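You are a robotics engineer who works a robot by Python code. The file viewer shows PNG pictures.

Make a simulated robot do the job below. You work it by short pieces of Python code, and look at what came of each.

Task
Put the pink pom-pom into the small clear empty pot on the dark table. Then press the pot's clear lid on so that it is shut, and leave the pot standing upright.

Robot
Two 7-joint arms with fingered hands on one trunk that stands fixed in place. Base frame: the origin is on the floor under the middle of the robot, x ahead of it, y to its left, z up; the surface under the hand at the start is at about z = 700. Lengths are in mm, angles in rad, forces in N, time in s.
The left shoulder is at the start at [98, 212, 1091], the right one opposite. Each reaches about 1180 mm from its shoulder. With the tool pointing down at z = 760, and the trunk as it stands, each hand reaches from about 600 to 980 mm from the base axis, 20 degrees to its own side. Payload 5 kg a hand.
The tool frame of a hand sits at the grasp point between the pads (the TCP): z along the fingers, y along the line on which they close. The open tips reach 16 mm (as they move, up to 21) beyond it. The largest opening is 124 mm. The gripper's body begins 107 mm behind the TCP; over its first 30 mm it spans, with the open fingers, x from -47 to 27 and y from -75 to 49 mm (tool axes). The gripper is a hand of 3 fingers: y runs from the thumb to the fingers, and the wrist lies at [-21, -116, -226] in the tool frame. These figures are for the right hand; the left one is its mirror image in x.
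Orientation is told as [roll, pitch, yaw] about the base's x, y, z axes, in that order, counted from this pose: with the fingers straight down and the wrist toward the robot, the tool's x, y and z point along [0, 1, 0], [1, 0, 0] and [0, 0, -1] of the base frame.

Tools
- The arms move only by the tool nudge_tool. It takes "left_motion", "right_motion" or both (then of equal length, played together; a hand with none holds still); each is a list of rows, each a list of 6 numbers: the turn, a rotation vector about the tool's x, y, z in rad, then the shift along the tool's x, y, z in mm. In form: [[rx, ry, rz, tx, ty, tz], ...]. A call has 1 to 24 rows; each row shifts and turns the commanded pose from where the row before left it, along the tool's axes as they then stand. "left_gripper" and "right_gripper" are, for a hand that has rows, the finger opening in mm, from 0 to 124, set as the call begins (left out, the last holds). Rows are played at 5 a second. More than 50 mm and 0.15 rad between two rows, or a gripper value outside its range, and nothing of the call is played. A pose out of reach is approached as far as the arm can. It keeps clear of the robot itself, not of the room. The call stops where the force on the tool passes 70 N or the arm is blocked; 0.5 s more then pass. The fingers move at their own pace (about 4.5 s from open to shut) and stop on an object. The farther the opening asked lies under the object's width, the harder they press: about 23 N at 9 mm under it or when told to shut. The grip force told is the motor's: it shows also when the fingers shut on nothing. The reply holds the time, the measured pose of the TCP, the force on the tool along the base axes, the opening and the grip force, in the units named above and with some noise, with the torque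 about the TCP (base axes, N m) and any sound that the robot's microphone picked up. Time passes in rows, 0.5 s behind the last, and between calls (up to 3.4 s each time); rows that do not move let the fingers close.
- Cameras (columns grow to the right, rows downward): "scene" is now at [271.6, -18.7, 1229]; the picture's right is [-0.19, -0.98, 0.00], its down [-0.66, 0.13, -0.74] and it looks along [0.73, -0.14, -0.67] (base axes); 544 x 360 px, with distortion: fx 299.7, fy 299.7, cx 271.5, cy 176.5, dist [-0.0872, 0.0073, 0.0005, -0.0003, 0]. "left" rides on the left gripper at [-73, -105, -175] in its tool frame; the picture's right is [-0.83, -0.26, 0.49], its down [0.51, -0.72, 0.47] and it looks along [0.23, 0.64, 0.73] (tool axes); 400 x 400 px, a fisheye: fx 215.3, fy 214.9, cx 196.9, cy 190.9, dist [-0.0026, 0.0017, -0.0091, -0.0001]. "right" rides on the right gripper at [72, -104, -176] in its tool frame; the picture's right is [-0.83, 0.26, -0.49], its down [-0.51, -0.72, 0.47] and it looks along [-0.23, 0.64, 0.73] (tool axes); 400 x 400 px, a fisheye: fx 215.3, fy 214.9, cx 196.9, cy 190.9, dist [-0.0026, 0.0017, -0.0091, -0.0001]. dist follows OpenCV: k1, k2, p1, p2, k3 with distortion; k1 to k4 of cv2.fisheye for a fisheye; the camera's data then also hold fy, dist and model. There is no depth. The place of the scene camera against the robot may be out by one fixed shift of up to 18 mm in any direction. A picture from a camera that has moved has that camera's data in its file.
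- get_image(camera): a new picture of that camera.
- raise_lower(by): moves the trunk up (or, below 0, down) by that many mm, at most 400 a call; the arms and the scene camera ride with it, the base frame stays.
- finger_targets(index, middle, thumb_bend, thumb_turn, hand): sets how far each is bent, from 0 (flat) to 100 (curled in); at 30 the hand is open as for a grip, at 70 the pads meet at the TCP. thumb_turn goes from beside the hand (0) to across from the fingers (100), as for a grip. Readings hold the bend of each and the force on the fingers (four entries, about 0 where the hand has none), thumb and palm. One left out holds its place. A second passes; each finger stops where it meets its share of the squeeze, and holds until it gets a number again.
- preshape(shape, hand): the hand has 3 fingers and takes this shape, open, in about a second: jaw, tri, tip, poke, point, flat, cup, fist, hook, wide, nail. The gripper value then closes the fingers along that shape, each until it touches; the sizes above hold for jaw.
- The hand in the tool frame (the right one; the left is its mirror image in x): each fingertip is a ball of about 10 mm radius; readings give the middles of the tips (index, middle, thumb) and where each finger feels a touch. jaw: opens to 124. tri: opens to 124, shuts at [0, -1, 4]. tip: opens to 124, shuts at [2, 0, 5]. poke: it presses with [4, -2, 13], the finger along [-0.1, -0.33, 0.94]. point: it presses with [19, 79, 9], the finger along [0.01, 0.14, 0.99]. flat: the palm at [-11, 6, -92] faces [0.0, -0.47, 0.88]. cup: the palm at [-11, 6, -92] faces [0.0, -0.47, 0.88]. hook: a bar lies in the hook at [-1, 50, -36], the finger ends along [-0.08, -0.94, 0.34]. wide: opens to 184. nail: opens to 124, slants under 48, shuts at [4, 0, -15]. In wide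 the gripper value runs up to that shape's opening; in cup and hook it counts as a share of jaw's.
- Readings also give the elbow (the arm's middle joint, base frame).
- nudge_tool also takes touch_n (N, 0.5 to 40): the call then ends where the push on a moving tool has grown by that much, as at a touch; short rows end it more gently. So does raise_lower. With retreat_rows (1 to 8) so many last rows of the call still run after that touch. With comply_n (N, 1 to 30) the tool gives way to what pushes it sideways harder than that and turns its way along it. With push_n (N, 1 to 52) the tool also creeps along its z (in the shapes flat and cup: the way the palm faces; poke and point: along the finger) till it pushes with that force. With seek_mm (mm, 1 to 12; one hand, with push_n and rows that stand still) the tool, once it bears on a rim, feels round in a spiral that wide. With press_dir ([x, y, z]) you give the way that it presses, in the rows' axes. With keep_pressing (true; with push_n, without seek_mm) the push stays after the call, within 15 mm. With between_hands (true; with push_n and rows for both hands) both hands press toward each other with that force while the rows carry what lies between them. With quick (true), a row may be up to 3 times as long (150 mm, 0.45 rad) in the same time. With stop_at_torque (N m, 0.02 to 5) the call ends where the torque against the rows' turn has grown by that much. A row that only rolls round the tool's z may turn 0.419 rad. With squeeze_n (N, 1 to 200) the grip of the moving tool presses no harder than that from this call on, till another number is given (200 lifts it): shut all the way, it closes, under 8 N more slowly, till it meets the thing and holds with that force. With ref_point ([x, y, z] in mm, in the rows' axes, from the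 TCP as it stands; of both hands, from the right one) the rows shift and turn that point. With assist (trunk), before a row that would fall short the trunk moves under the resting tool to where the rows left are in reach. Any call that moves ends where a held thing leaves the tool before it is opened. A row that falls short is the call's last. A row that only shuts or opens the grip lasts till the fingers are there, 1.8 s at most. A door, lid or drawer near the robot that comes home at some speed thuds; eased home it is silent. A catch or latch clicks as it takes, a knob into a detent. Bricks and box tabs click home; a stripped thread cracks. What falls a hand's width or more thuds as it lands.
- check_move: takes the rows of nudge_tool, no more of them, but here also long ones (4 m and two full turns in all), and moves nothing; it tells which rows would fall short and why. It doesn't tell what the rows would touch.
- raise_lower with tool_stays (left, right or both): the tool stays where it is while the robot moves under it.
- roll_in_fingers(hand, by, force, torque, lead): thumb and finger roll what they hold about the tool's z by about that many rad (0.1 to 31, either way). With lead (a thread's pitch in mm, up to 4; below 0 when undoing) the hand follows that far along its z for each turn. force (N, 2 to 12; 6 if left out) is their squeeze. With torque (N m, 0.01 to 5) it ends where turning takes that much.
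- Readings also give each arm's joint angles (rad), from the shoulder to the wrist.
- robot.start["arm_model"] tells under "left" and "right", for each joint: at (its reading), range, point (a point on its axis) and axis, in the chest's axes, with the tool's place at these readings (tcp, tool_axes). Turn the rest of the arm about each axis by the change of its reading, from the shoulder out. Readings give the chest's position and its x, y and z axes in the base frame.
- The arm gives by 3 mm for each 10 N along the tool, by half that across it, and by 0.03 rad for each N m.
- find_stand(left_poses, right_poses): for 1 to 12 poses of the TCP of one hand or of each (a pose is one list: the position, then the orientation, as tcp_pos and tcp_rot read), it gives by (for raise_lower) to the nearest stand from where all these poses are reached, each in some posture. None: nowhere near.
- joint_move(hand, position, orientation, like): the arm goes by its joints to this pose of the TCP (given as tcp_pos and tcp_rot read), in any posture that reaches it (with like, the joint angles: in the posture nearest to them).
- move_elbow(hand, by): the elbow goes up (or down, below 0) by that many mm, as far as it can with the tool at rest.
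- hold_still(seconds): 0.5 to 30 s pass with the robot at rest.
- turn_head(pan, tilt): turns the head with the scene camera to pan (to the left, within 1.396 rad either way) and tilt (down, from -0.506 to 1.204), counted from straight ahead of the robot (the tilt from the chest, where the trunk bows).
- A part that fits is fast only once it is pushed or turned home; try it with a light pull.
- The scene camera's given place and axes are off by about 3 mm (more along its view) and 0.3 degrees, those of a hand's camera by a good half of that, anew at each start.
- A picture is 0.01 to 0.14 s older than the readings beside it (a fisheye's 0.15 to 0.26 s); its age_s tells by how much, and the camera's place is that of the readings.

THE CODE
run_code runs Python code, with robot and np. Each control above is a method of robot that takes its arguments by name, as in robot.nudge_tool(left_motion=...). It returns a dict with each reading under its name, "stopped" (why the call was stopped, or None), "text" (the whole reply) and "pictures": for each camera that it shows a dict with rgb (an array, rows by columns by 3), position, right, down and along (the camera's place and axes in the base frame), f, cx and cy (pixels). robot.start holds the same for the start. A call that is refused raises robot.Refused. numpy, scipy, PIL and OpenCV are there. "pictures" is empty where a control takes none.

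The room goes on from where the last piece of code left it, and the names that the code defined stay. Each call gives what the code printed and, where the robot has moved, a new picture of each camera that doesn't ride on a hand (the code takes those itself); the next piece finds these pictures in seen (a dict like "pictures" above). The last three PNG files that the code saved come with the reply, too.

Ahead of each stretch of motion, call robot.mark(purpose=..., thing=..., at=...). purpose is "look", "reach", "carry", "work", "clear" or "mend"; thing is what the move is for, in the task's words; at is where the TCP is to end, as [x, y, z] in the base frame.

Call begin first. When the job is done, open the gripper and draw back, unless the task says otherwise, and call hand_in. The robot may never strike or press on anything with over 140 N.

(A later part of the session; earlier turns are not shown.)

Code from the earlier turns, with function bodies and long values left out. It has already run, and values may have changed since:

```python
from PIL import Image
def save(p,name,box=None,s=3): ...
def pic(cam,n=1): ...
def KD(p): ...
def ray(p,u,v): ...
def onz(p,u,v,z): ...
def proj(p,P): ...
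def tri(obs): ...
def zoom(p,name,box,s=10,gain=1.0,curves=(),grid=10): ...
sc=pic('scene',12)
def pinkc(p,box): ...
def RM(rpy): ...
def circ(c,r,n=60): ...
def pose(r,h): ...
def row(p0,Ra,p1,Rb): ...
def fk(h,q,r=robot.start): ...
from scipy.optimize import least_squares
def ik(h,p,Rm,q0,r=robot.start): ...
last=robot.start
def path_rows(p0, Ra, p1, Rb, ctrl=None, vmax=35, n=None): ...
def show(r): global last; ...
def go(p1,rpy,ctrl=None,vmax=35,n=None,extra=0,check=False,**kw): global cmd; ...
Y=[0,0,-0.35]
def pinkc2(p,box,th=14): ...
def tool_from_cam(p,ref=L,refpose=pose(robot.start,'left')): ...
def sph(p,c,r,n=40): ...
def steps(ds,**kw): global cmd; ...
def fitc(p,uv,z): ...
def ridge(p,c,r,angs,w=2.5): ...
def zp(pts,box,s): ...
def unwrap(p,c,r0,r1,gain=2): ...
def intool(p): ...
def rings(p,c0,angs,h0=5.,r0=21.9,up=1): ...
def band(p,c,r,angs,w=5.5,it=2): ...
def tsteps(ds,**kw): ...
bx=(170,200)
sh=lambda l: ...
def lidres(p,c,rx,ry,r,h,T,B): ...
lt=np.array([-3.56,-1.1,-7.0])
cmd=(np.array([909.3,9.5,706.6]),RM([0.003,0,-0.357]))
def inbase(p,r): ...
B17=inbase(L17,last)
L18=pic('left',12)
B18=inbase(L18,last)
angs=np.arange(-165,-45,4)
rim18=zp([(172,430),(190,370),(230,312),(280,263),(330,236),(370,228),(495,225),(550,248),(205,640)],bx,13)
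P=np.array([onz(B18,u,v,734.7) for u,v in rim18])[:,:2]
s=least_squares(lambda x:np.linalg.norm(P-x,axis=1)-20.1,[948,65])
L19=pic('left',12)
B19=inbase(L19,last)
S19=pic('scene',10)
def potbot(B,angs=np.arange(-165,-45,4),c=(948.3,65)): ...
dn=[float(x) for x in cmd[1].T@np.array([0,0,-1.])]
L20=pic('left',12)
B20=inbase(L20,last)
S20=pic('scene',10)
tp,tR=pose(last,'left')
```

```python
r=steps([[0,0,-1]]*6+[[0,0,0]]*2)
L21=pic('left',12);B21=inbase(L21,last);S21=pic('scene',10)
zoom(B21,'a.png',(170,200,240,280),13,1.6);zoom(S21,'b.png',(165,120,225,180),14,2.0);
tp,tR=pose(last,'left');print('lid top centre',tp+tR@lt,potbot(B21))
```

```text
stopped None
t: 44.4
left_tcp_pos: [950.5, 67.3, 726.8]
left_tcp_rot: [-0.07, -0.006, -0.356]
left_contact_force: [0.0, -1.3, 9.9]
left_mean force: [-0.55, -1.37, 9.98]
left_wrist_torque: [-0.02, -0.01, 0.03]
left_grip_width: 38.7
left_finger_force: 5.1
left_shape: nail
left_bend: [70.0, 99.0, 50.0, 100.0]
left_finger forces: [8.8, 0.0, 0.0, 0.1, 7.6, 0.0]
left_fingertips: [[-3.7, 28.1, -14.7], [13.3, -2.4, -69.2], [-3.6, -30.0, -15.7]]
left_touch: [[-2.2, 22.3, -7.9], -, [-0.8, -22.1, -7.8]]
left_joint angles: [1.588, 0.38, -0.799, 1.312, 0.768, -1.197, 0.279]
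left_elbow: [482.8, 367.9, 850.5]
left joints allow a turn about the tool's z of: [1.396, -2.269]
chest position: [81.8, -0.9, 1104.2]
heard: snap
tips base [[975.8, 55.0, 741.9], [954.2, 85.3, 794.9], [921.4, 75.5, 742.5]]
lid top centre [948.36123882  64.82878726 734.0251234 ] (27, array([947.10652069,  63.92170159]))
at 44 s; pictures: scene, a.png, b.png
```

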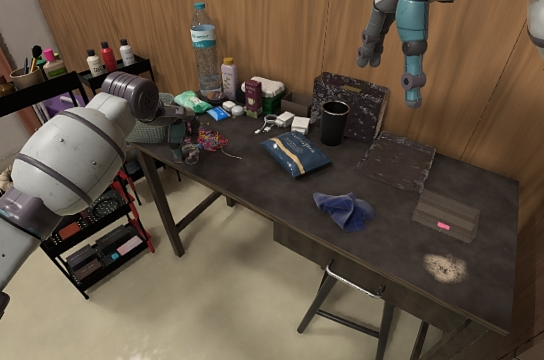

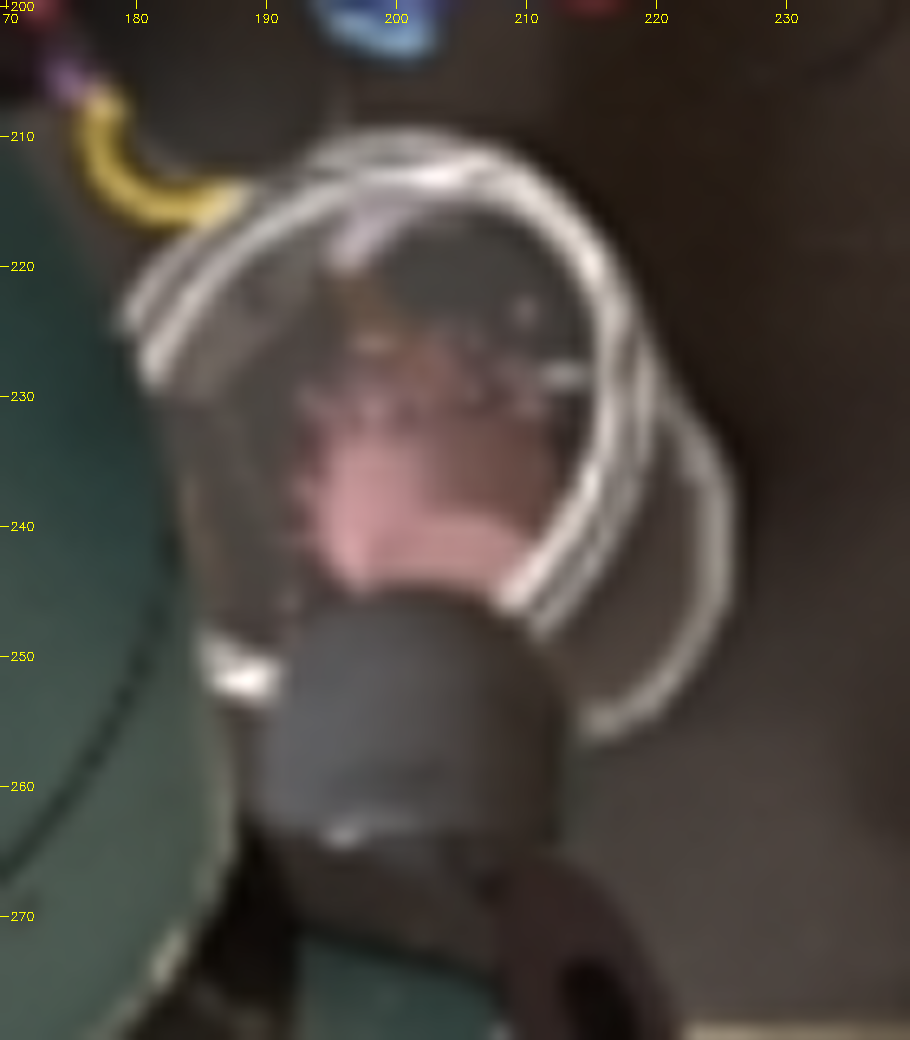

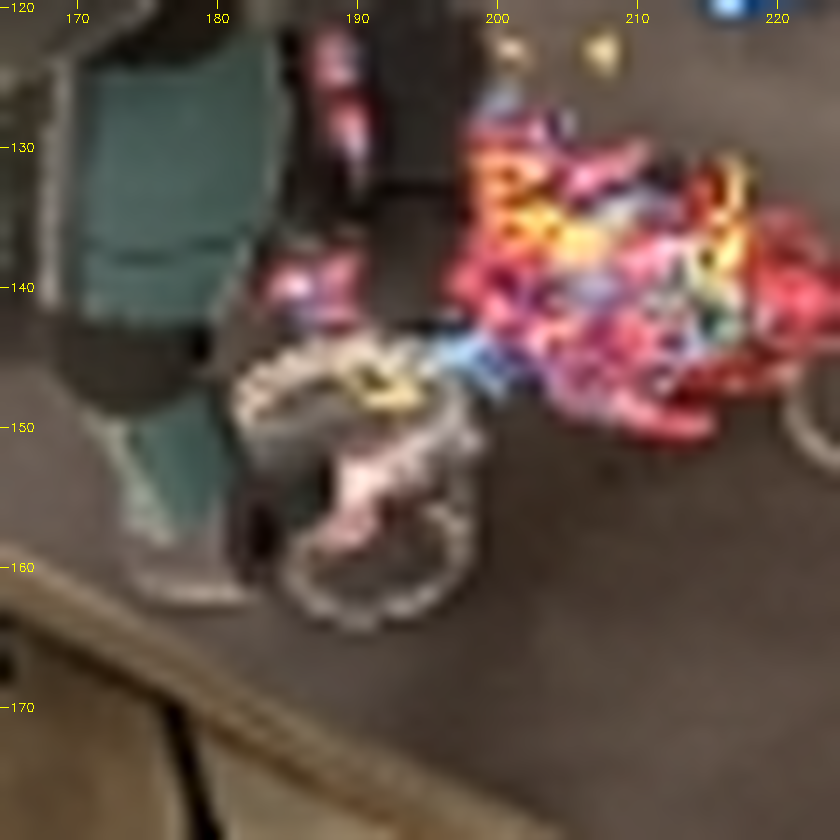

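```python
robot.mark(purpose='work',thing="pot's clear lid",at=[950.5,67.3,732])
r=steps([[0,0,2],[0,0,3],[0,0,3]])
L22=pic('left',12);B22=inbase(L22,last)
Image.fromarray(np.hstack([zoom(p,None,(170,200,240,280),8,1.6) for p in (L19,L21,L22)])).save('a.png')
tp,tR=pose(last,'left');print('lid top centre',tp+tR@lt,potbot(B22))
```

```text
stopped None
t: 45.4
left_tcp_pos: [949.6, 68.7, 731.5]
left_tcp_rot: [-0.07, -0.002, -0.354]
left_contact_force: [0.0, 1.0, -0.1]
left_wrist_torque: [0.0, 0.02, 0.02]
left_grip_width: 36.5
left_finger_force: 4.6
left_shape: nail
left_bend: [69.0, 99.0, 50.0, 100.0]
left_finger forces: [3.7, 0.1, 0.0, 0.0, 3.6, 0.0]
left_fingertips: [[-4.3, 29.1, -14.4], [13.3, -2.4, -69.2], [-2.7, -29.9, -15.3]]
left_touch: [[-1.5, 22.1, -6.0], -, [1.4, -21.5, -7.4]]
left_joint angles: [1.592, 0.382, -0.798, 1.316, 0.768, -1.21, 0.281]
left_elbow: [483.2, 367.4, 855.0]
left joints allow a turn about the tool's z of: [1.396, -2.269]
chest position: [80.9, 0.3, 1104.3]
tips base [[975.7, 55.5, 746.2], [953.5, 86.6, 799.6], [921.0, 77.6, 746.9]]
lid top centre [947.49330251  66.21449311 738.72963908] (12, array([948.7191104 ,  67.16225504]))
at 45 s; pictures: scene, a.png
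```

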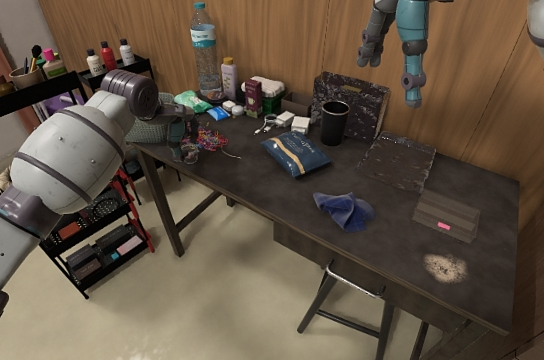

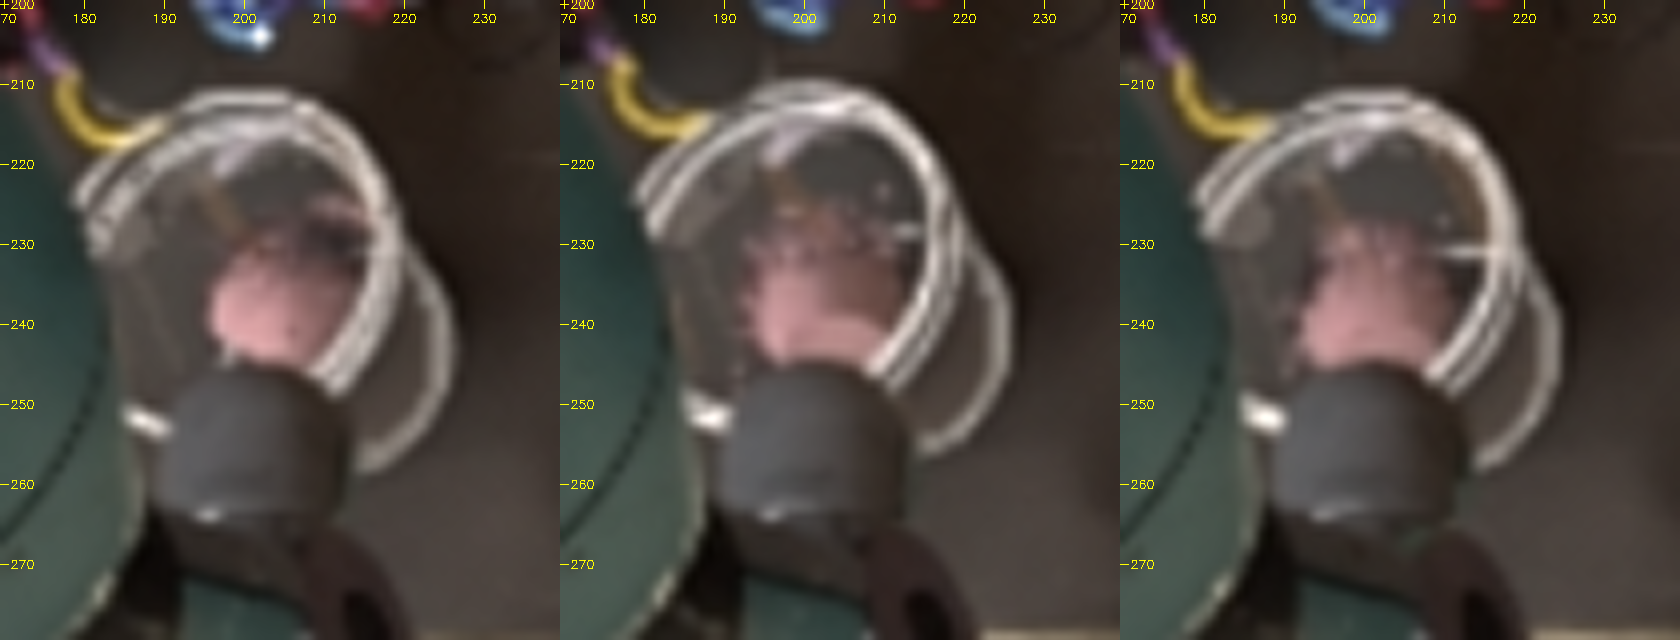

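```python
robot.mark(purpose='carry',thing="small clear pot",at=[950,68,727.5])
r=steps([[0,0,-2],[0,0,-2],[0,0,-1.2],[0,0,-0.8]])
L23=pic('left',8);B23=inbase(L23,last)
Image.fromarray(np.hstack([zoom(p,None,(170,200,240,280),8,1.6) for p in (L21,L23)])).save('a.png')
tp,tR=pose(last,'left');print('lid top centre',tp+tR@lt,potbot(B23))
```

```text
stopped None
t: 46.5
left_tcp_pos: [950.3, 67.8, 728.9]
left_tcp_rot: [-0.067, -0.004, -0.355]
left_contact_force: [0.4, 1.8, 6.4]
left_wrist_torque: [-0.04, 0.0, 0.0]
left_grip_width: 37.1
left_finger_force: 5.3
left_shape: nail
left_bend: [70.0, 99.0, 50.0, 100.0]
left_finger forces: [7.5, 0.0, 0.2, 0.1, 7.3, 0.0]
left_fingertips: [[-4.3, 29.1, -14.4], [13.3, -2.4, -69.2], [-2.7, -29.9, -15.3]]
left_touch: [[-0.8, 22.2, -6.2], -, [0.0, -21.5, -6.5]]
left_joint angles: [1.588, 0.382, -0.798, 1.314, 0.766, -1.203, 0.279]
left_elbow: [485.7, 364.1, 852.1]
left joints allow a turn about the tool's z of: [1.396, -2.269]
chest position: [81.0, 1.0, 1104.1]
tips base [[976.4, 54.6, 743.7], [954.0, 85.5, 797.0], [921.6, 76.6, 744.2]]
lid top centre [948.16976067  65.30128354 736.11817819] (24, array([947.7520192 ,  66.53504949]))
at 46 s; pictures: scene, a.png
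```

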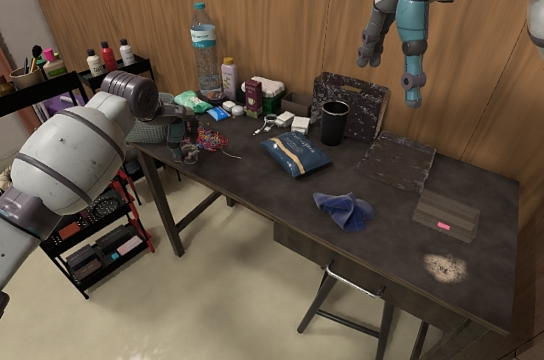

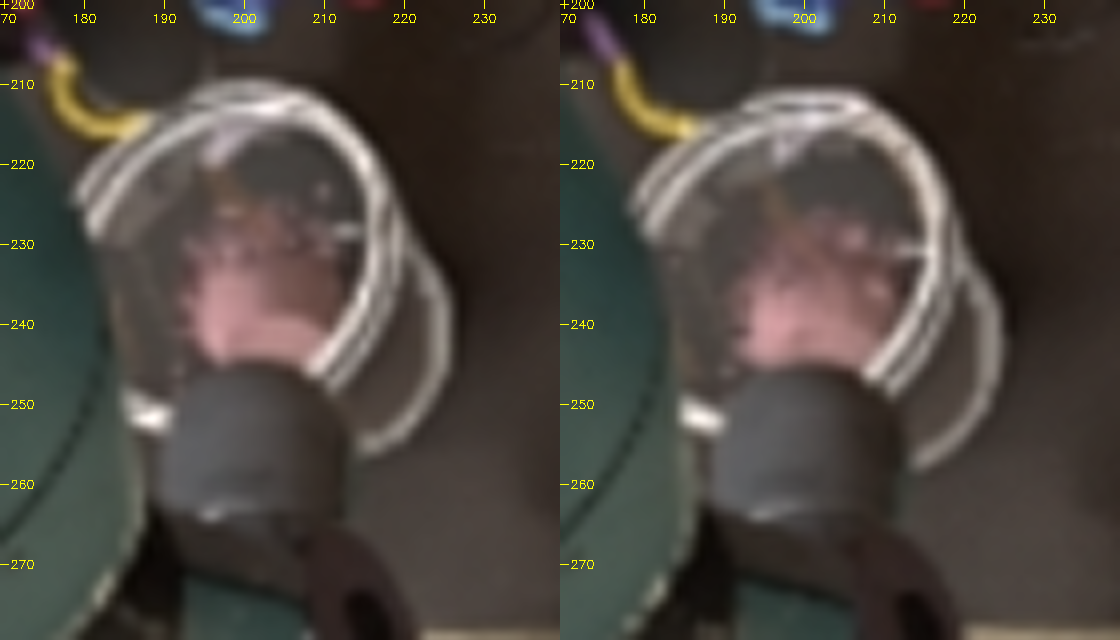

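```python
tgt=np.array([895,125,840.])
robot.mark(purpose='clear',thing="small clear pot",at=[float(x) for x in tgt])
p,Rm=pose(last,'left')
pre=[[0,0,0.8],[0,0,0.8],[0,0,1]]
rows=[[0,0,0]+[float(x) for x in Rm.T@np.array(d)] for d in pre]+path_rows(p+[0,0,1],Rm,tgt,RM(Y),[[950,68,810]],n=9)
r=robot.nudge_tool(left_motion=rows,left_gripper=70);show(r)
L24=pic('left',12);B24=inbase(L24,last);S24=pic('scene',12);R24=pic('right',10)
u,v=proj(B24,[948,65,720])[0].astype(int)
bxx=(u-40,v-40,u+40,v+40)
Image.fromarray(np.hstack([zoom(B24,None,bxx,9,1.6),zoom(B24,None,bxx,9,1.6,[(circ([948,66.5,735],21.75,30),(0,255,0)),(circ([948,66.5,729.7],21.75,30),(255,0,0)),(circ([948,66.5,701.3],16.9,30),(0,255,255))])])).save('a.png')
Image.fromarray(np.hstack([zoom(sc,None,(165,130,215,175),12,1.8),zoom(S24,None,(165,130,215,175),12,1.8)])).save('b.png')
save(S24,'c.png',s=2.5)
```

```text
stopped None
t: 51.3
left_tcp_pos: [894.4, 123.5, 837.8]
left_tcp_rot: [0.0, 0.003, -0.352]
left_contact_force: [-0.8, 0.1, -1.1]
left_wrist_torque: [0.0, -0.03, -0.01]
left_grip_width: 70.8
left_finger_force: 0.1
left_shape: nail
left_bend: [47.0, 93.0, 50.0, 100.0]
left_finger forces: [0.2, 0.1, 0.0, 0.1, 0.0, 0.0]
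left_fingertips: [[0.2, 45.8, 3.9], [12.8, -4.3, -56.3], [1.3, -45.9, 2.5]]
left_joint angles: [1.63, 0.525, -0.752, 1.585, 0.81, -1.421, 0.342]
left_elbow: [470.9, 430.4, 886.6]
left joints allow a turn about the tool's z of: [2.269, -2.967]
chest position: [81.7, 0.4, 1104.8]
tips base [[937.4, 107.9, 833.8], [894.9, 136.9, 894.1], [851.8, 140.5, 835.4]]
at 51 s; pictures: scene, a.png, b.png, c.png
```

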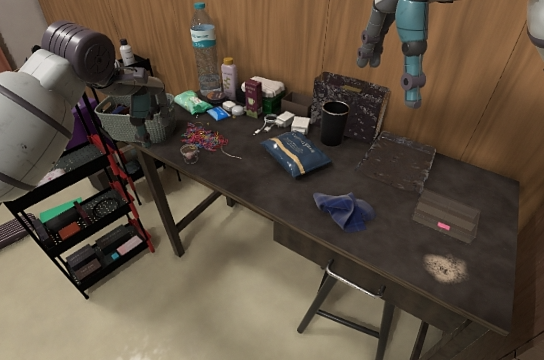

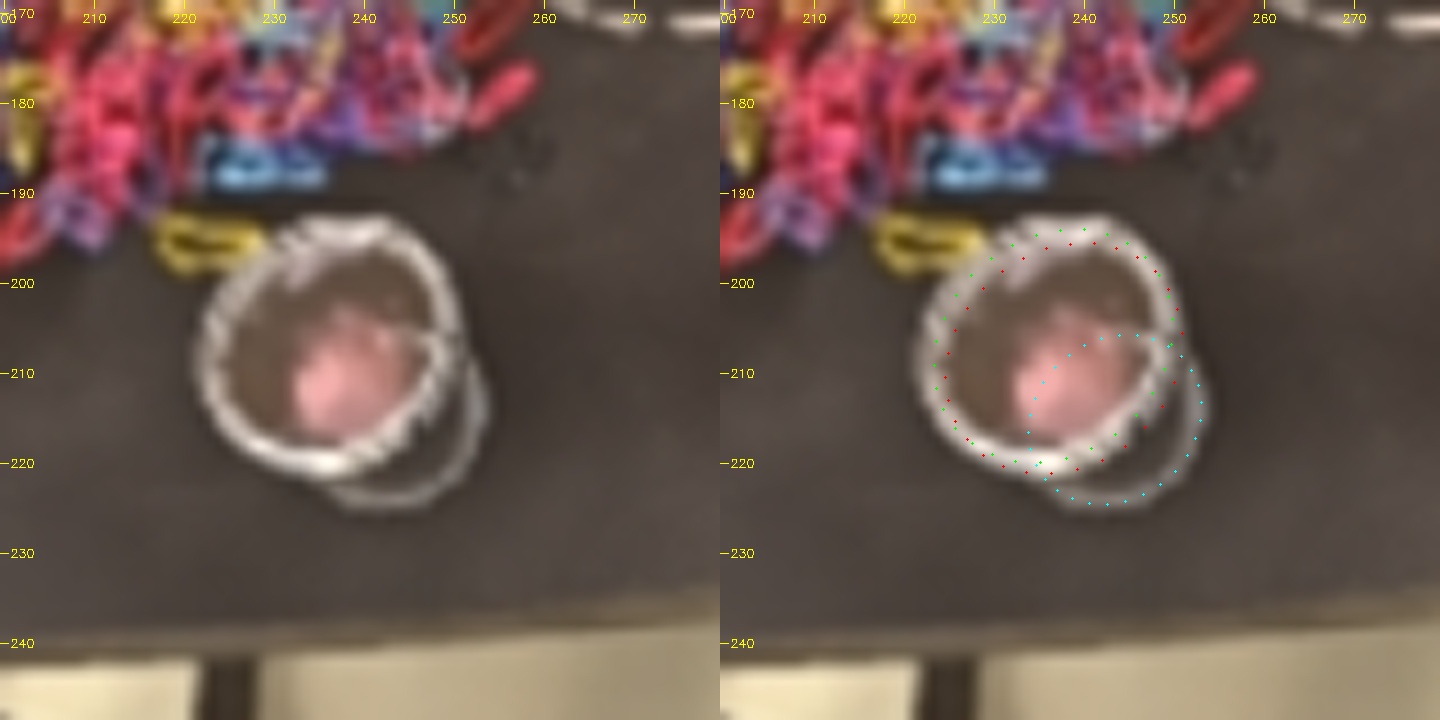

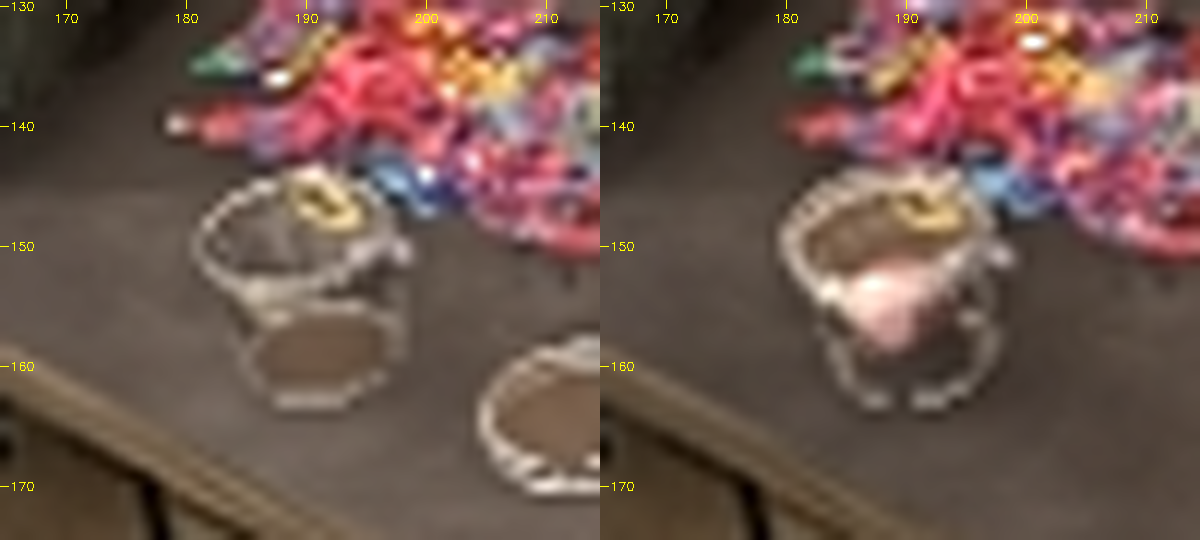

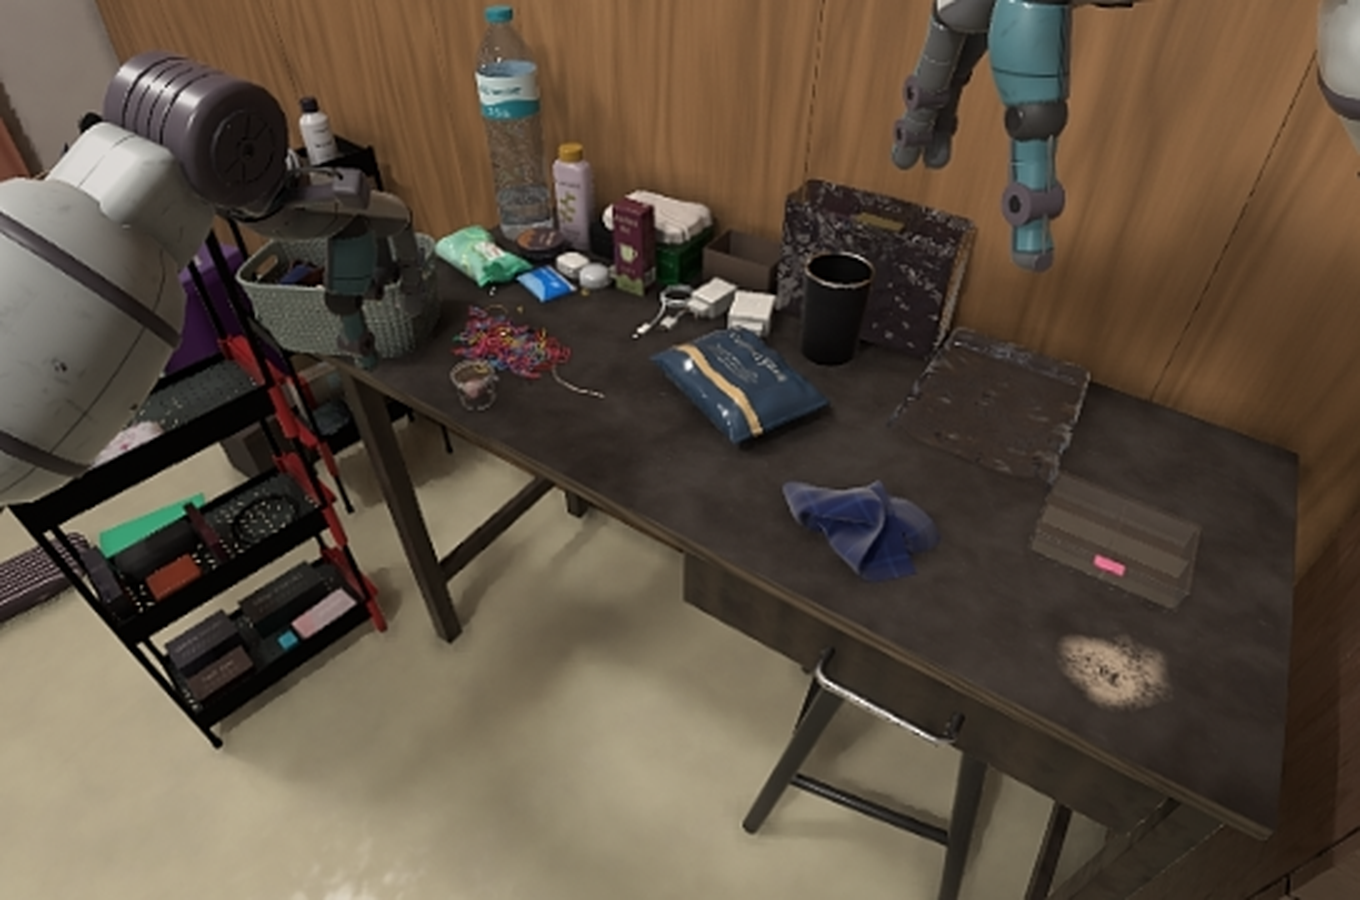

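Request:
hand_in()

```text
Handed in.
```

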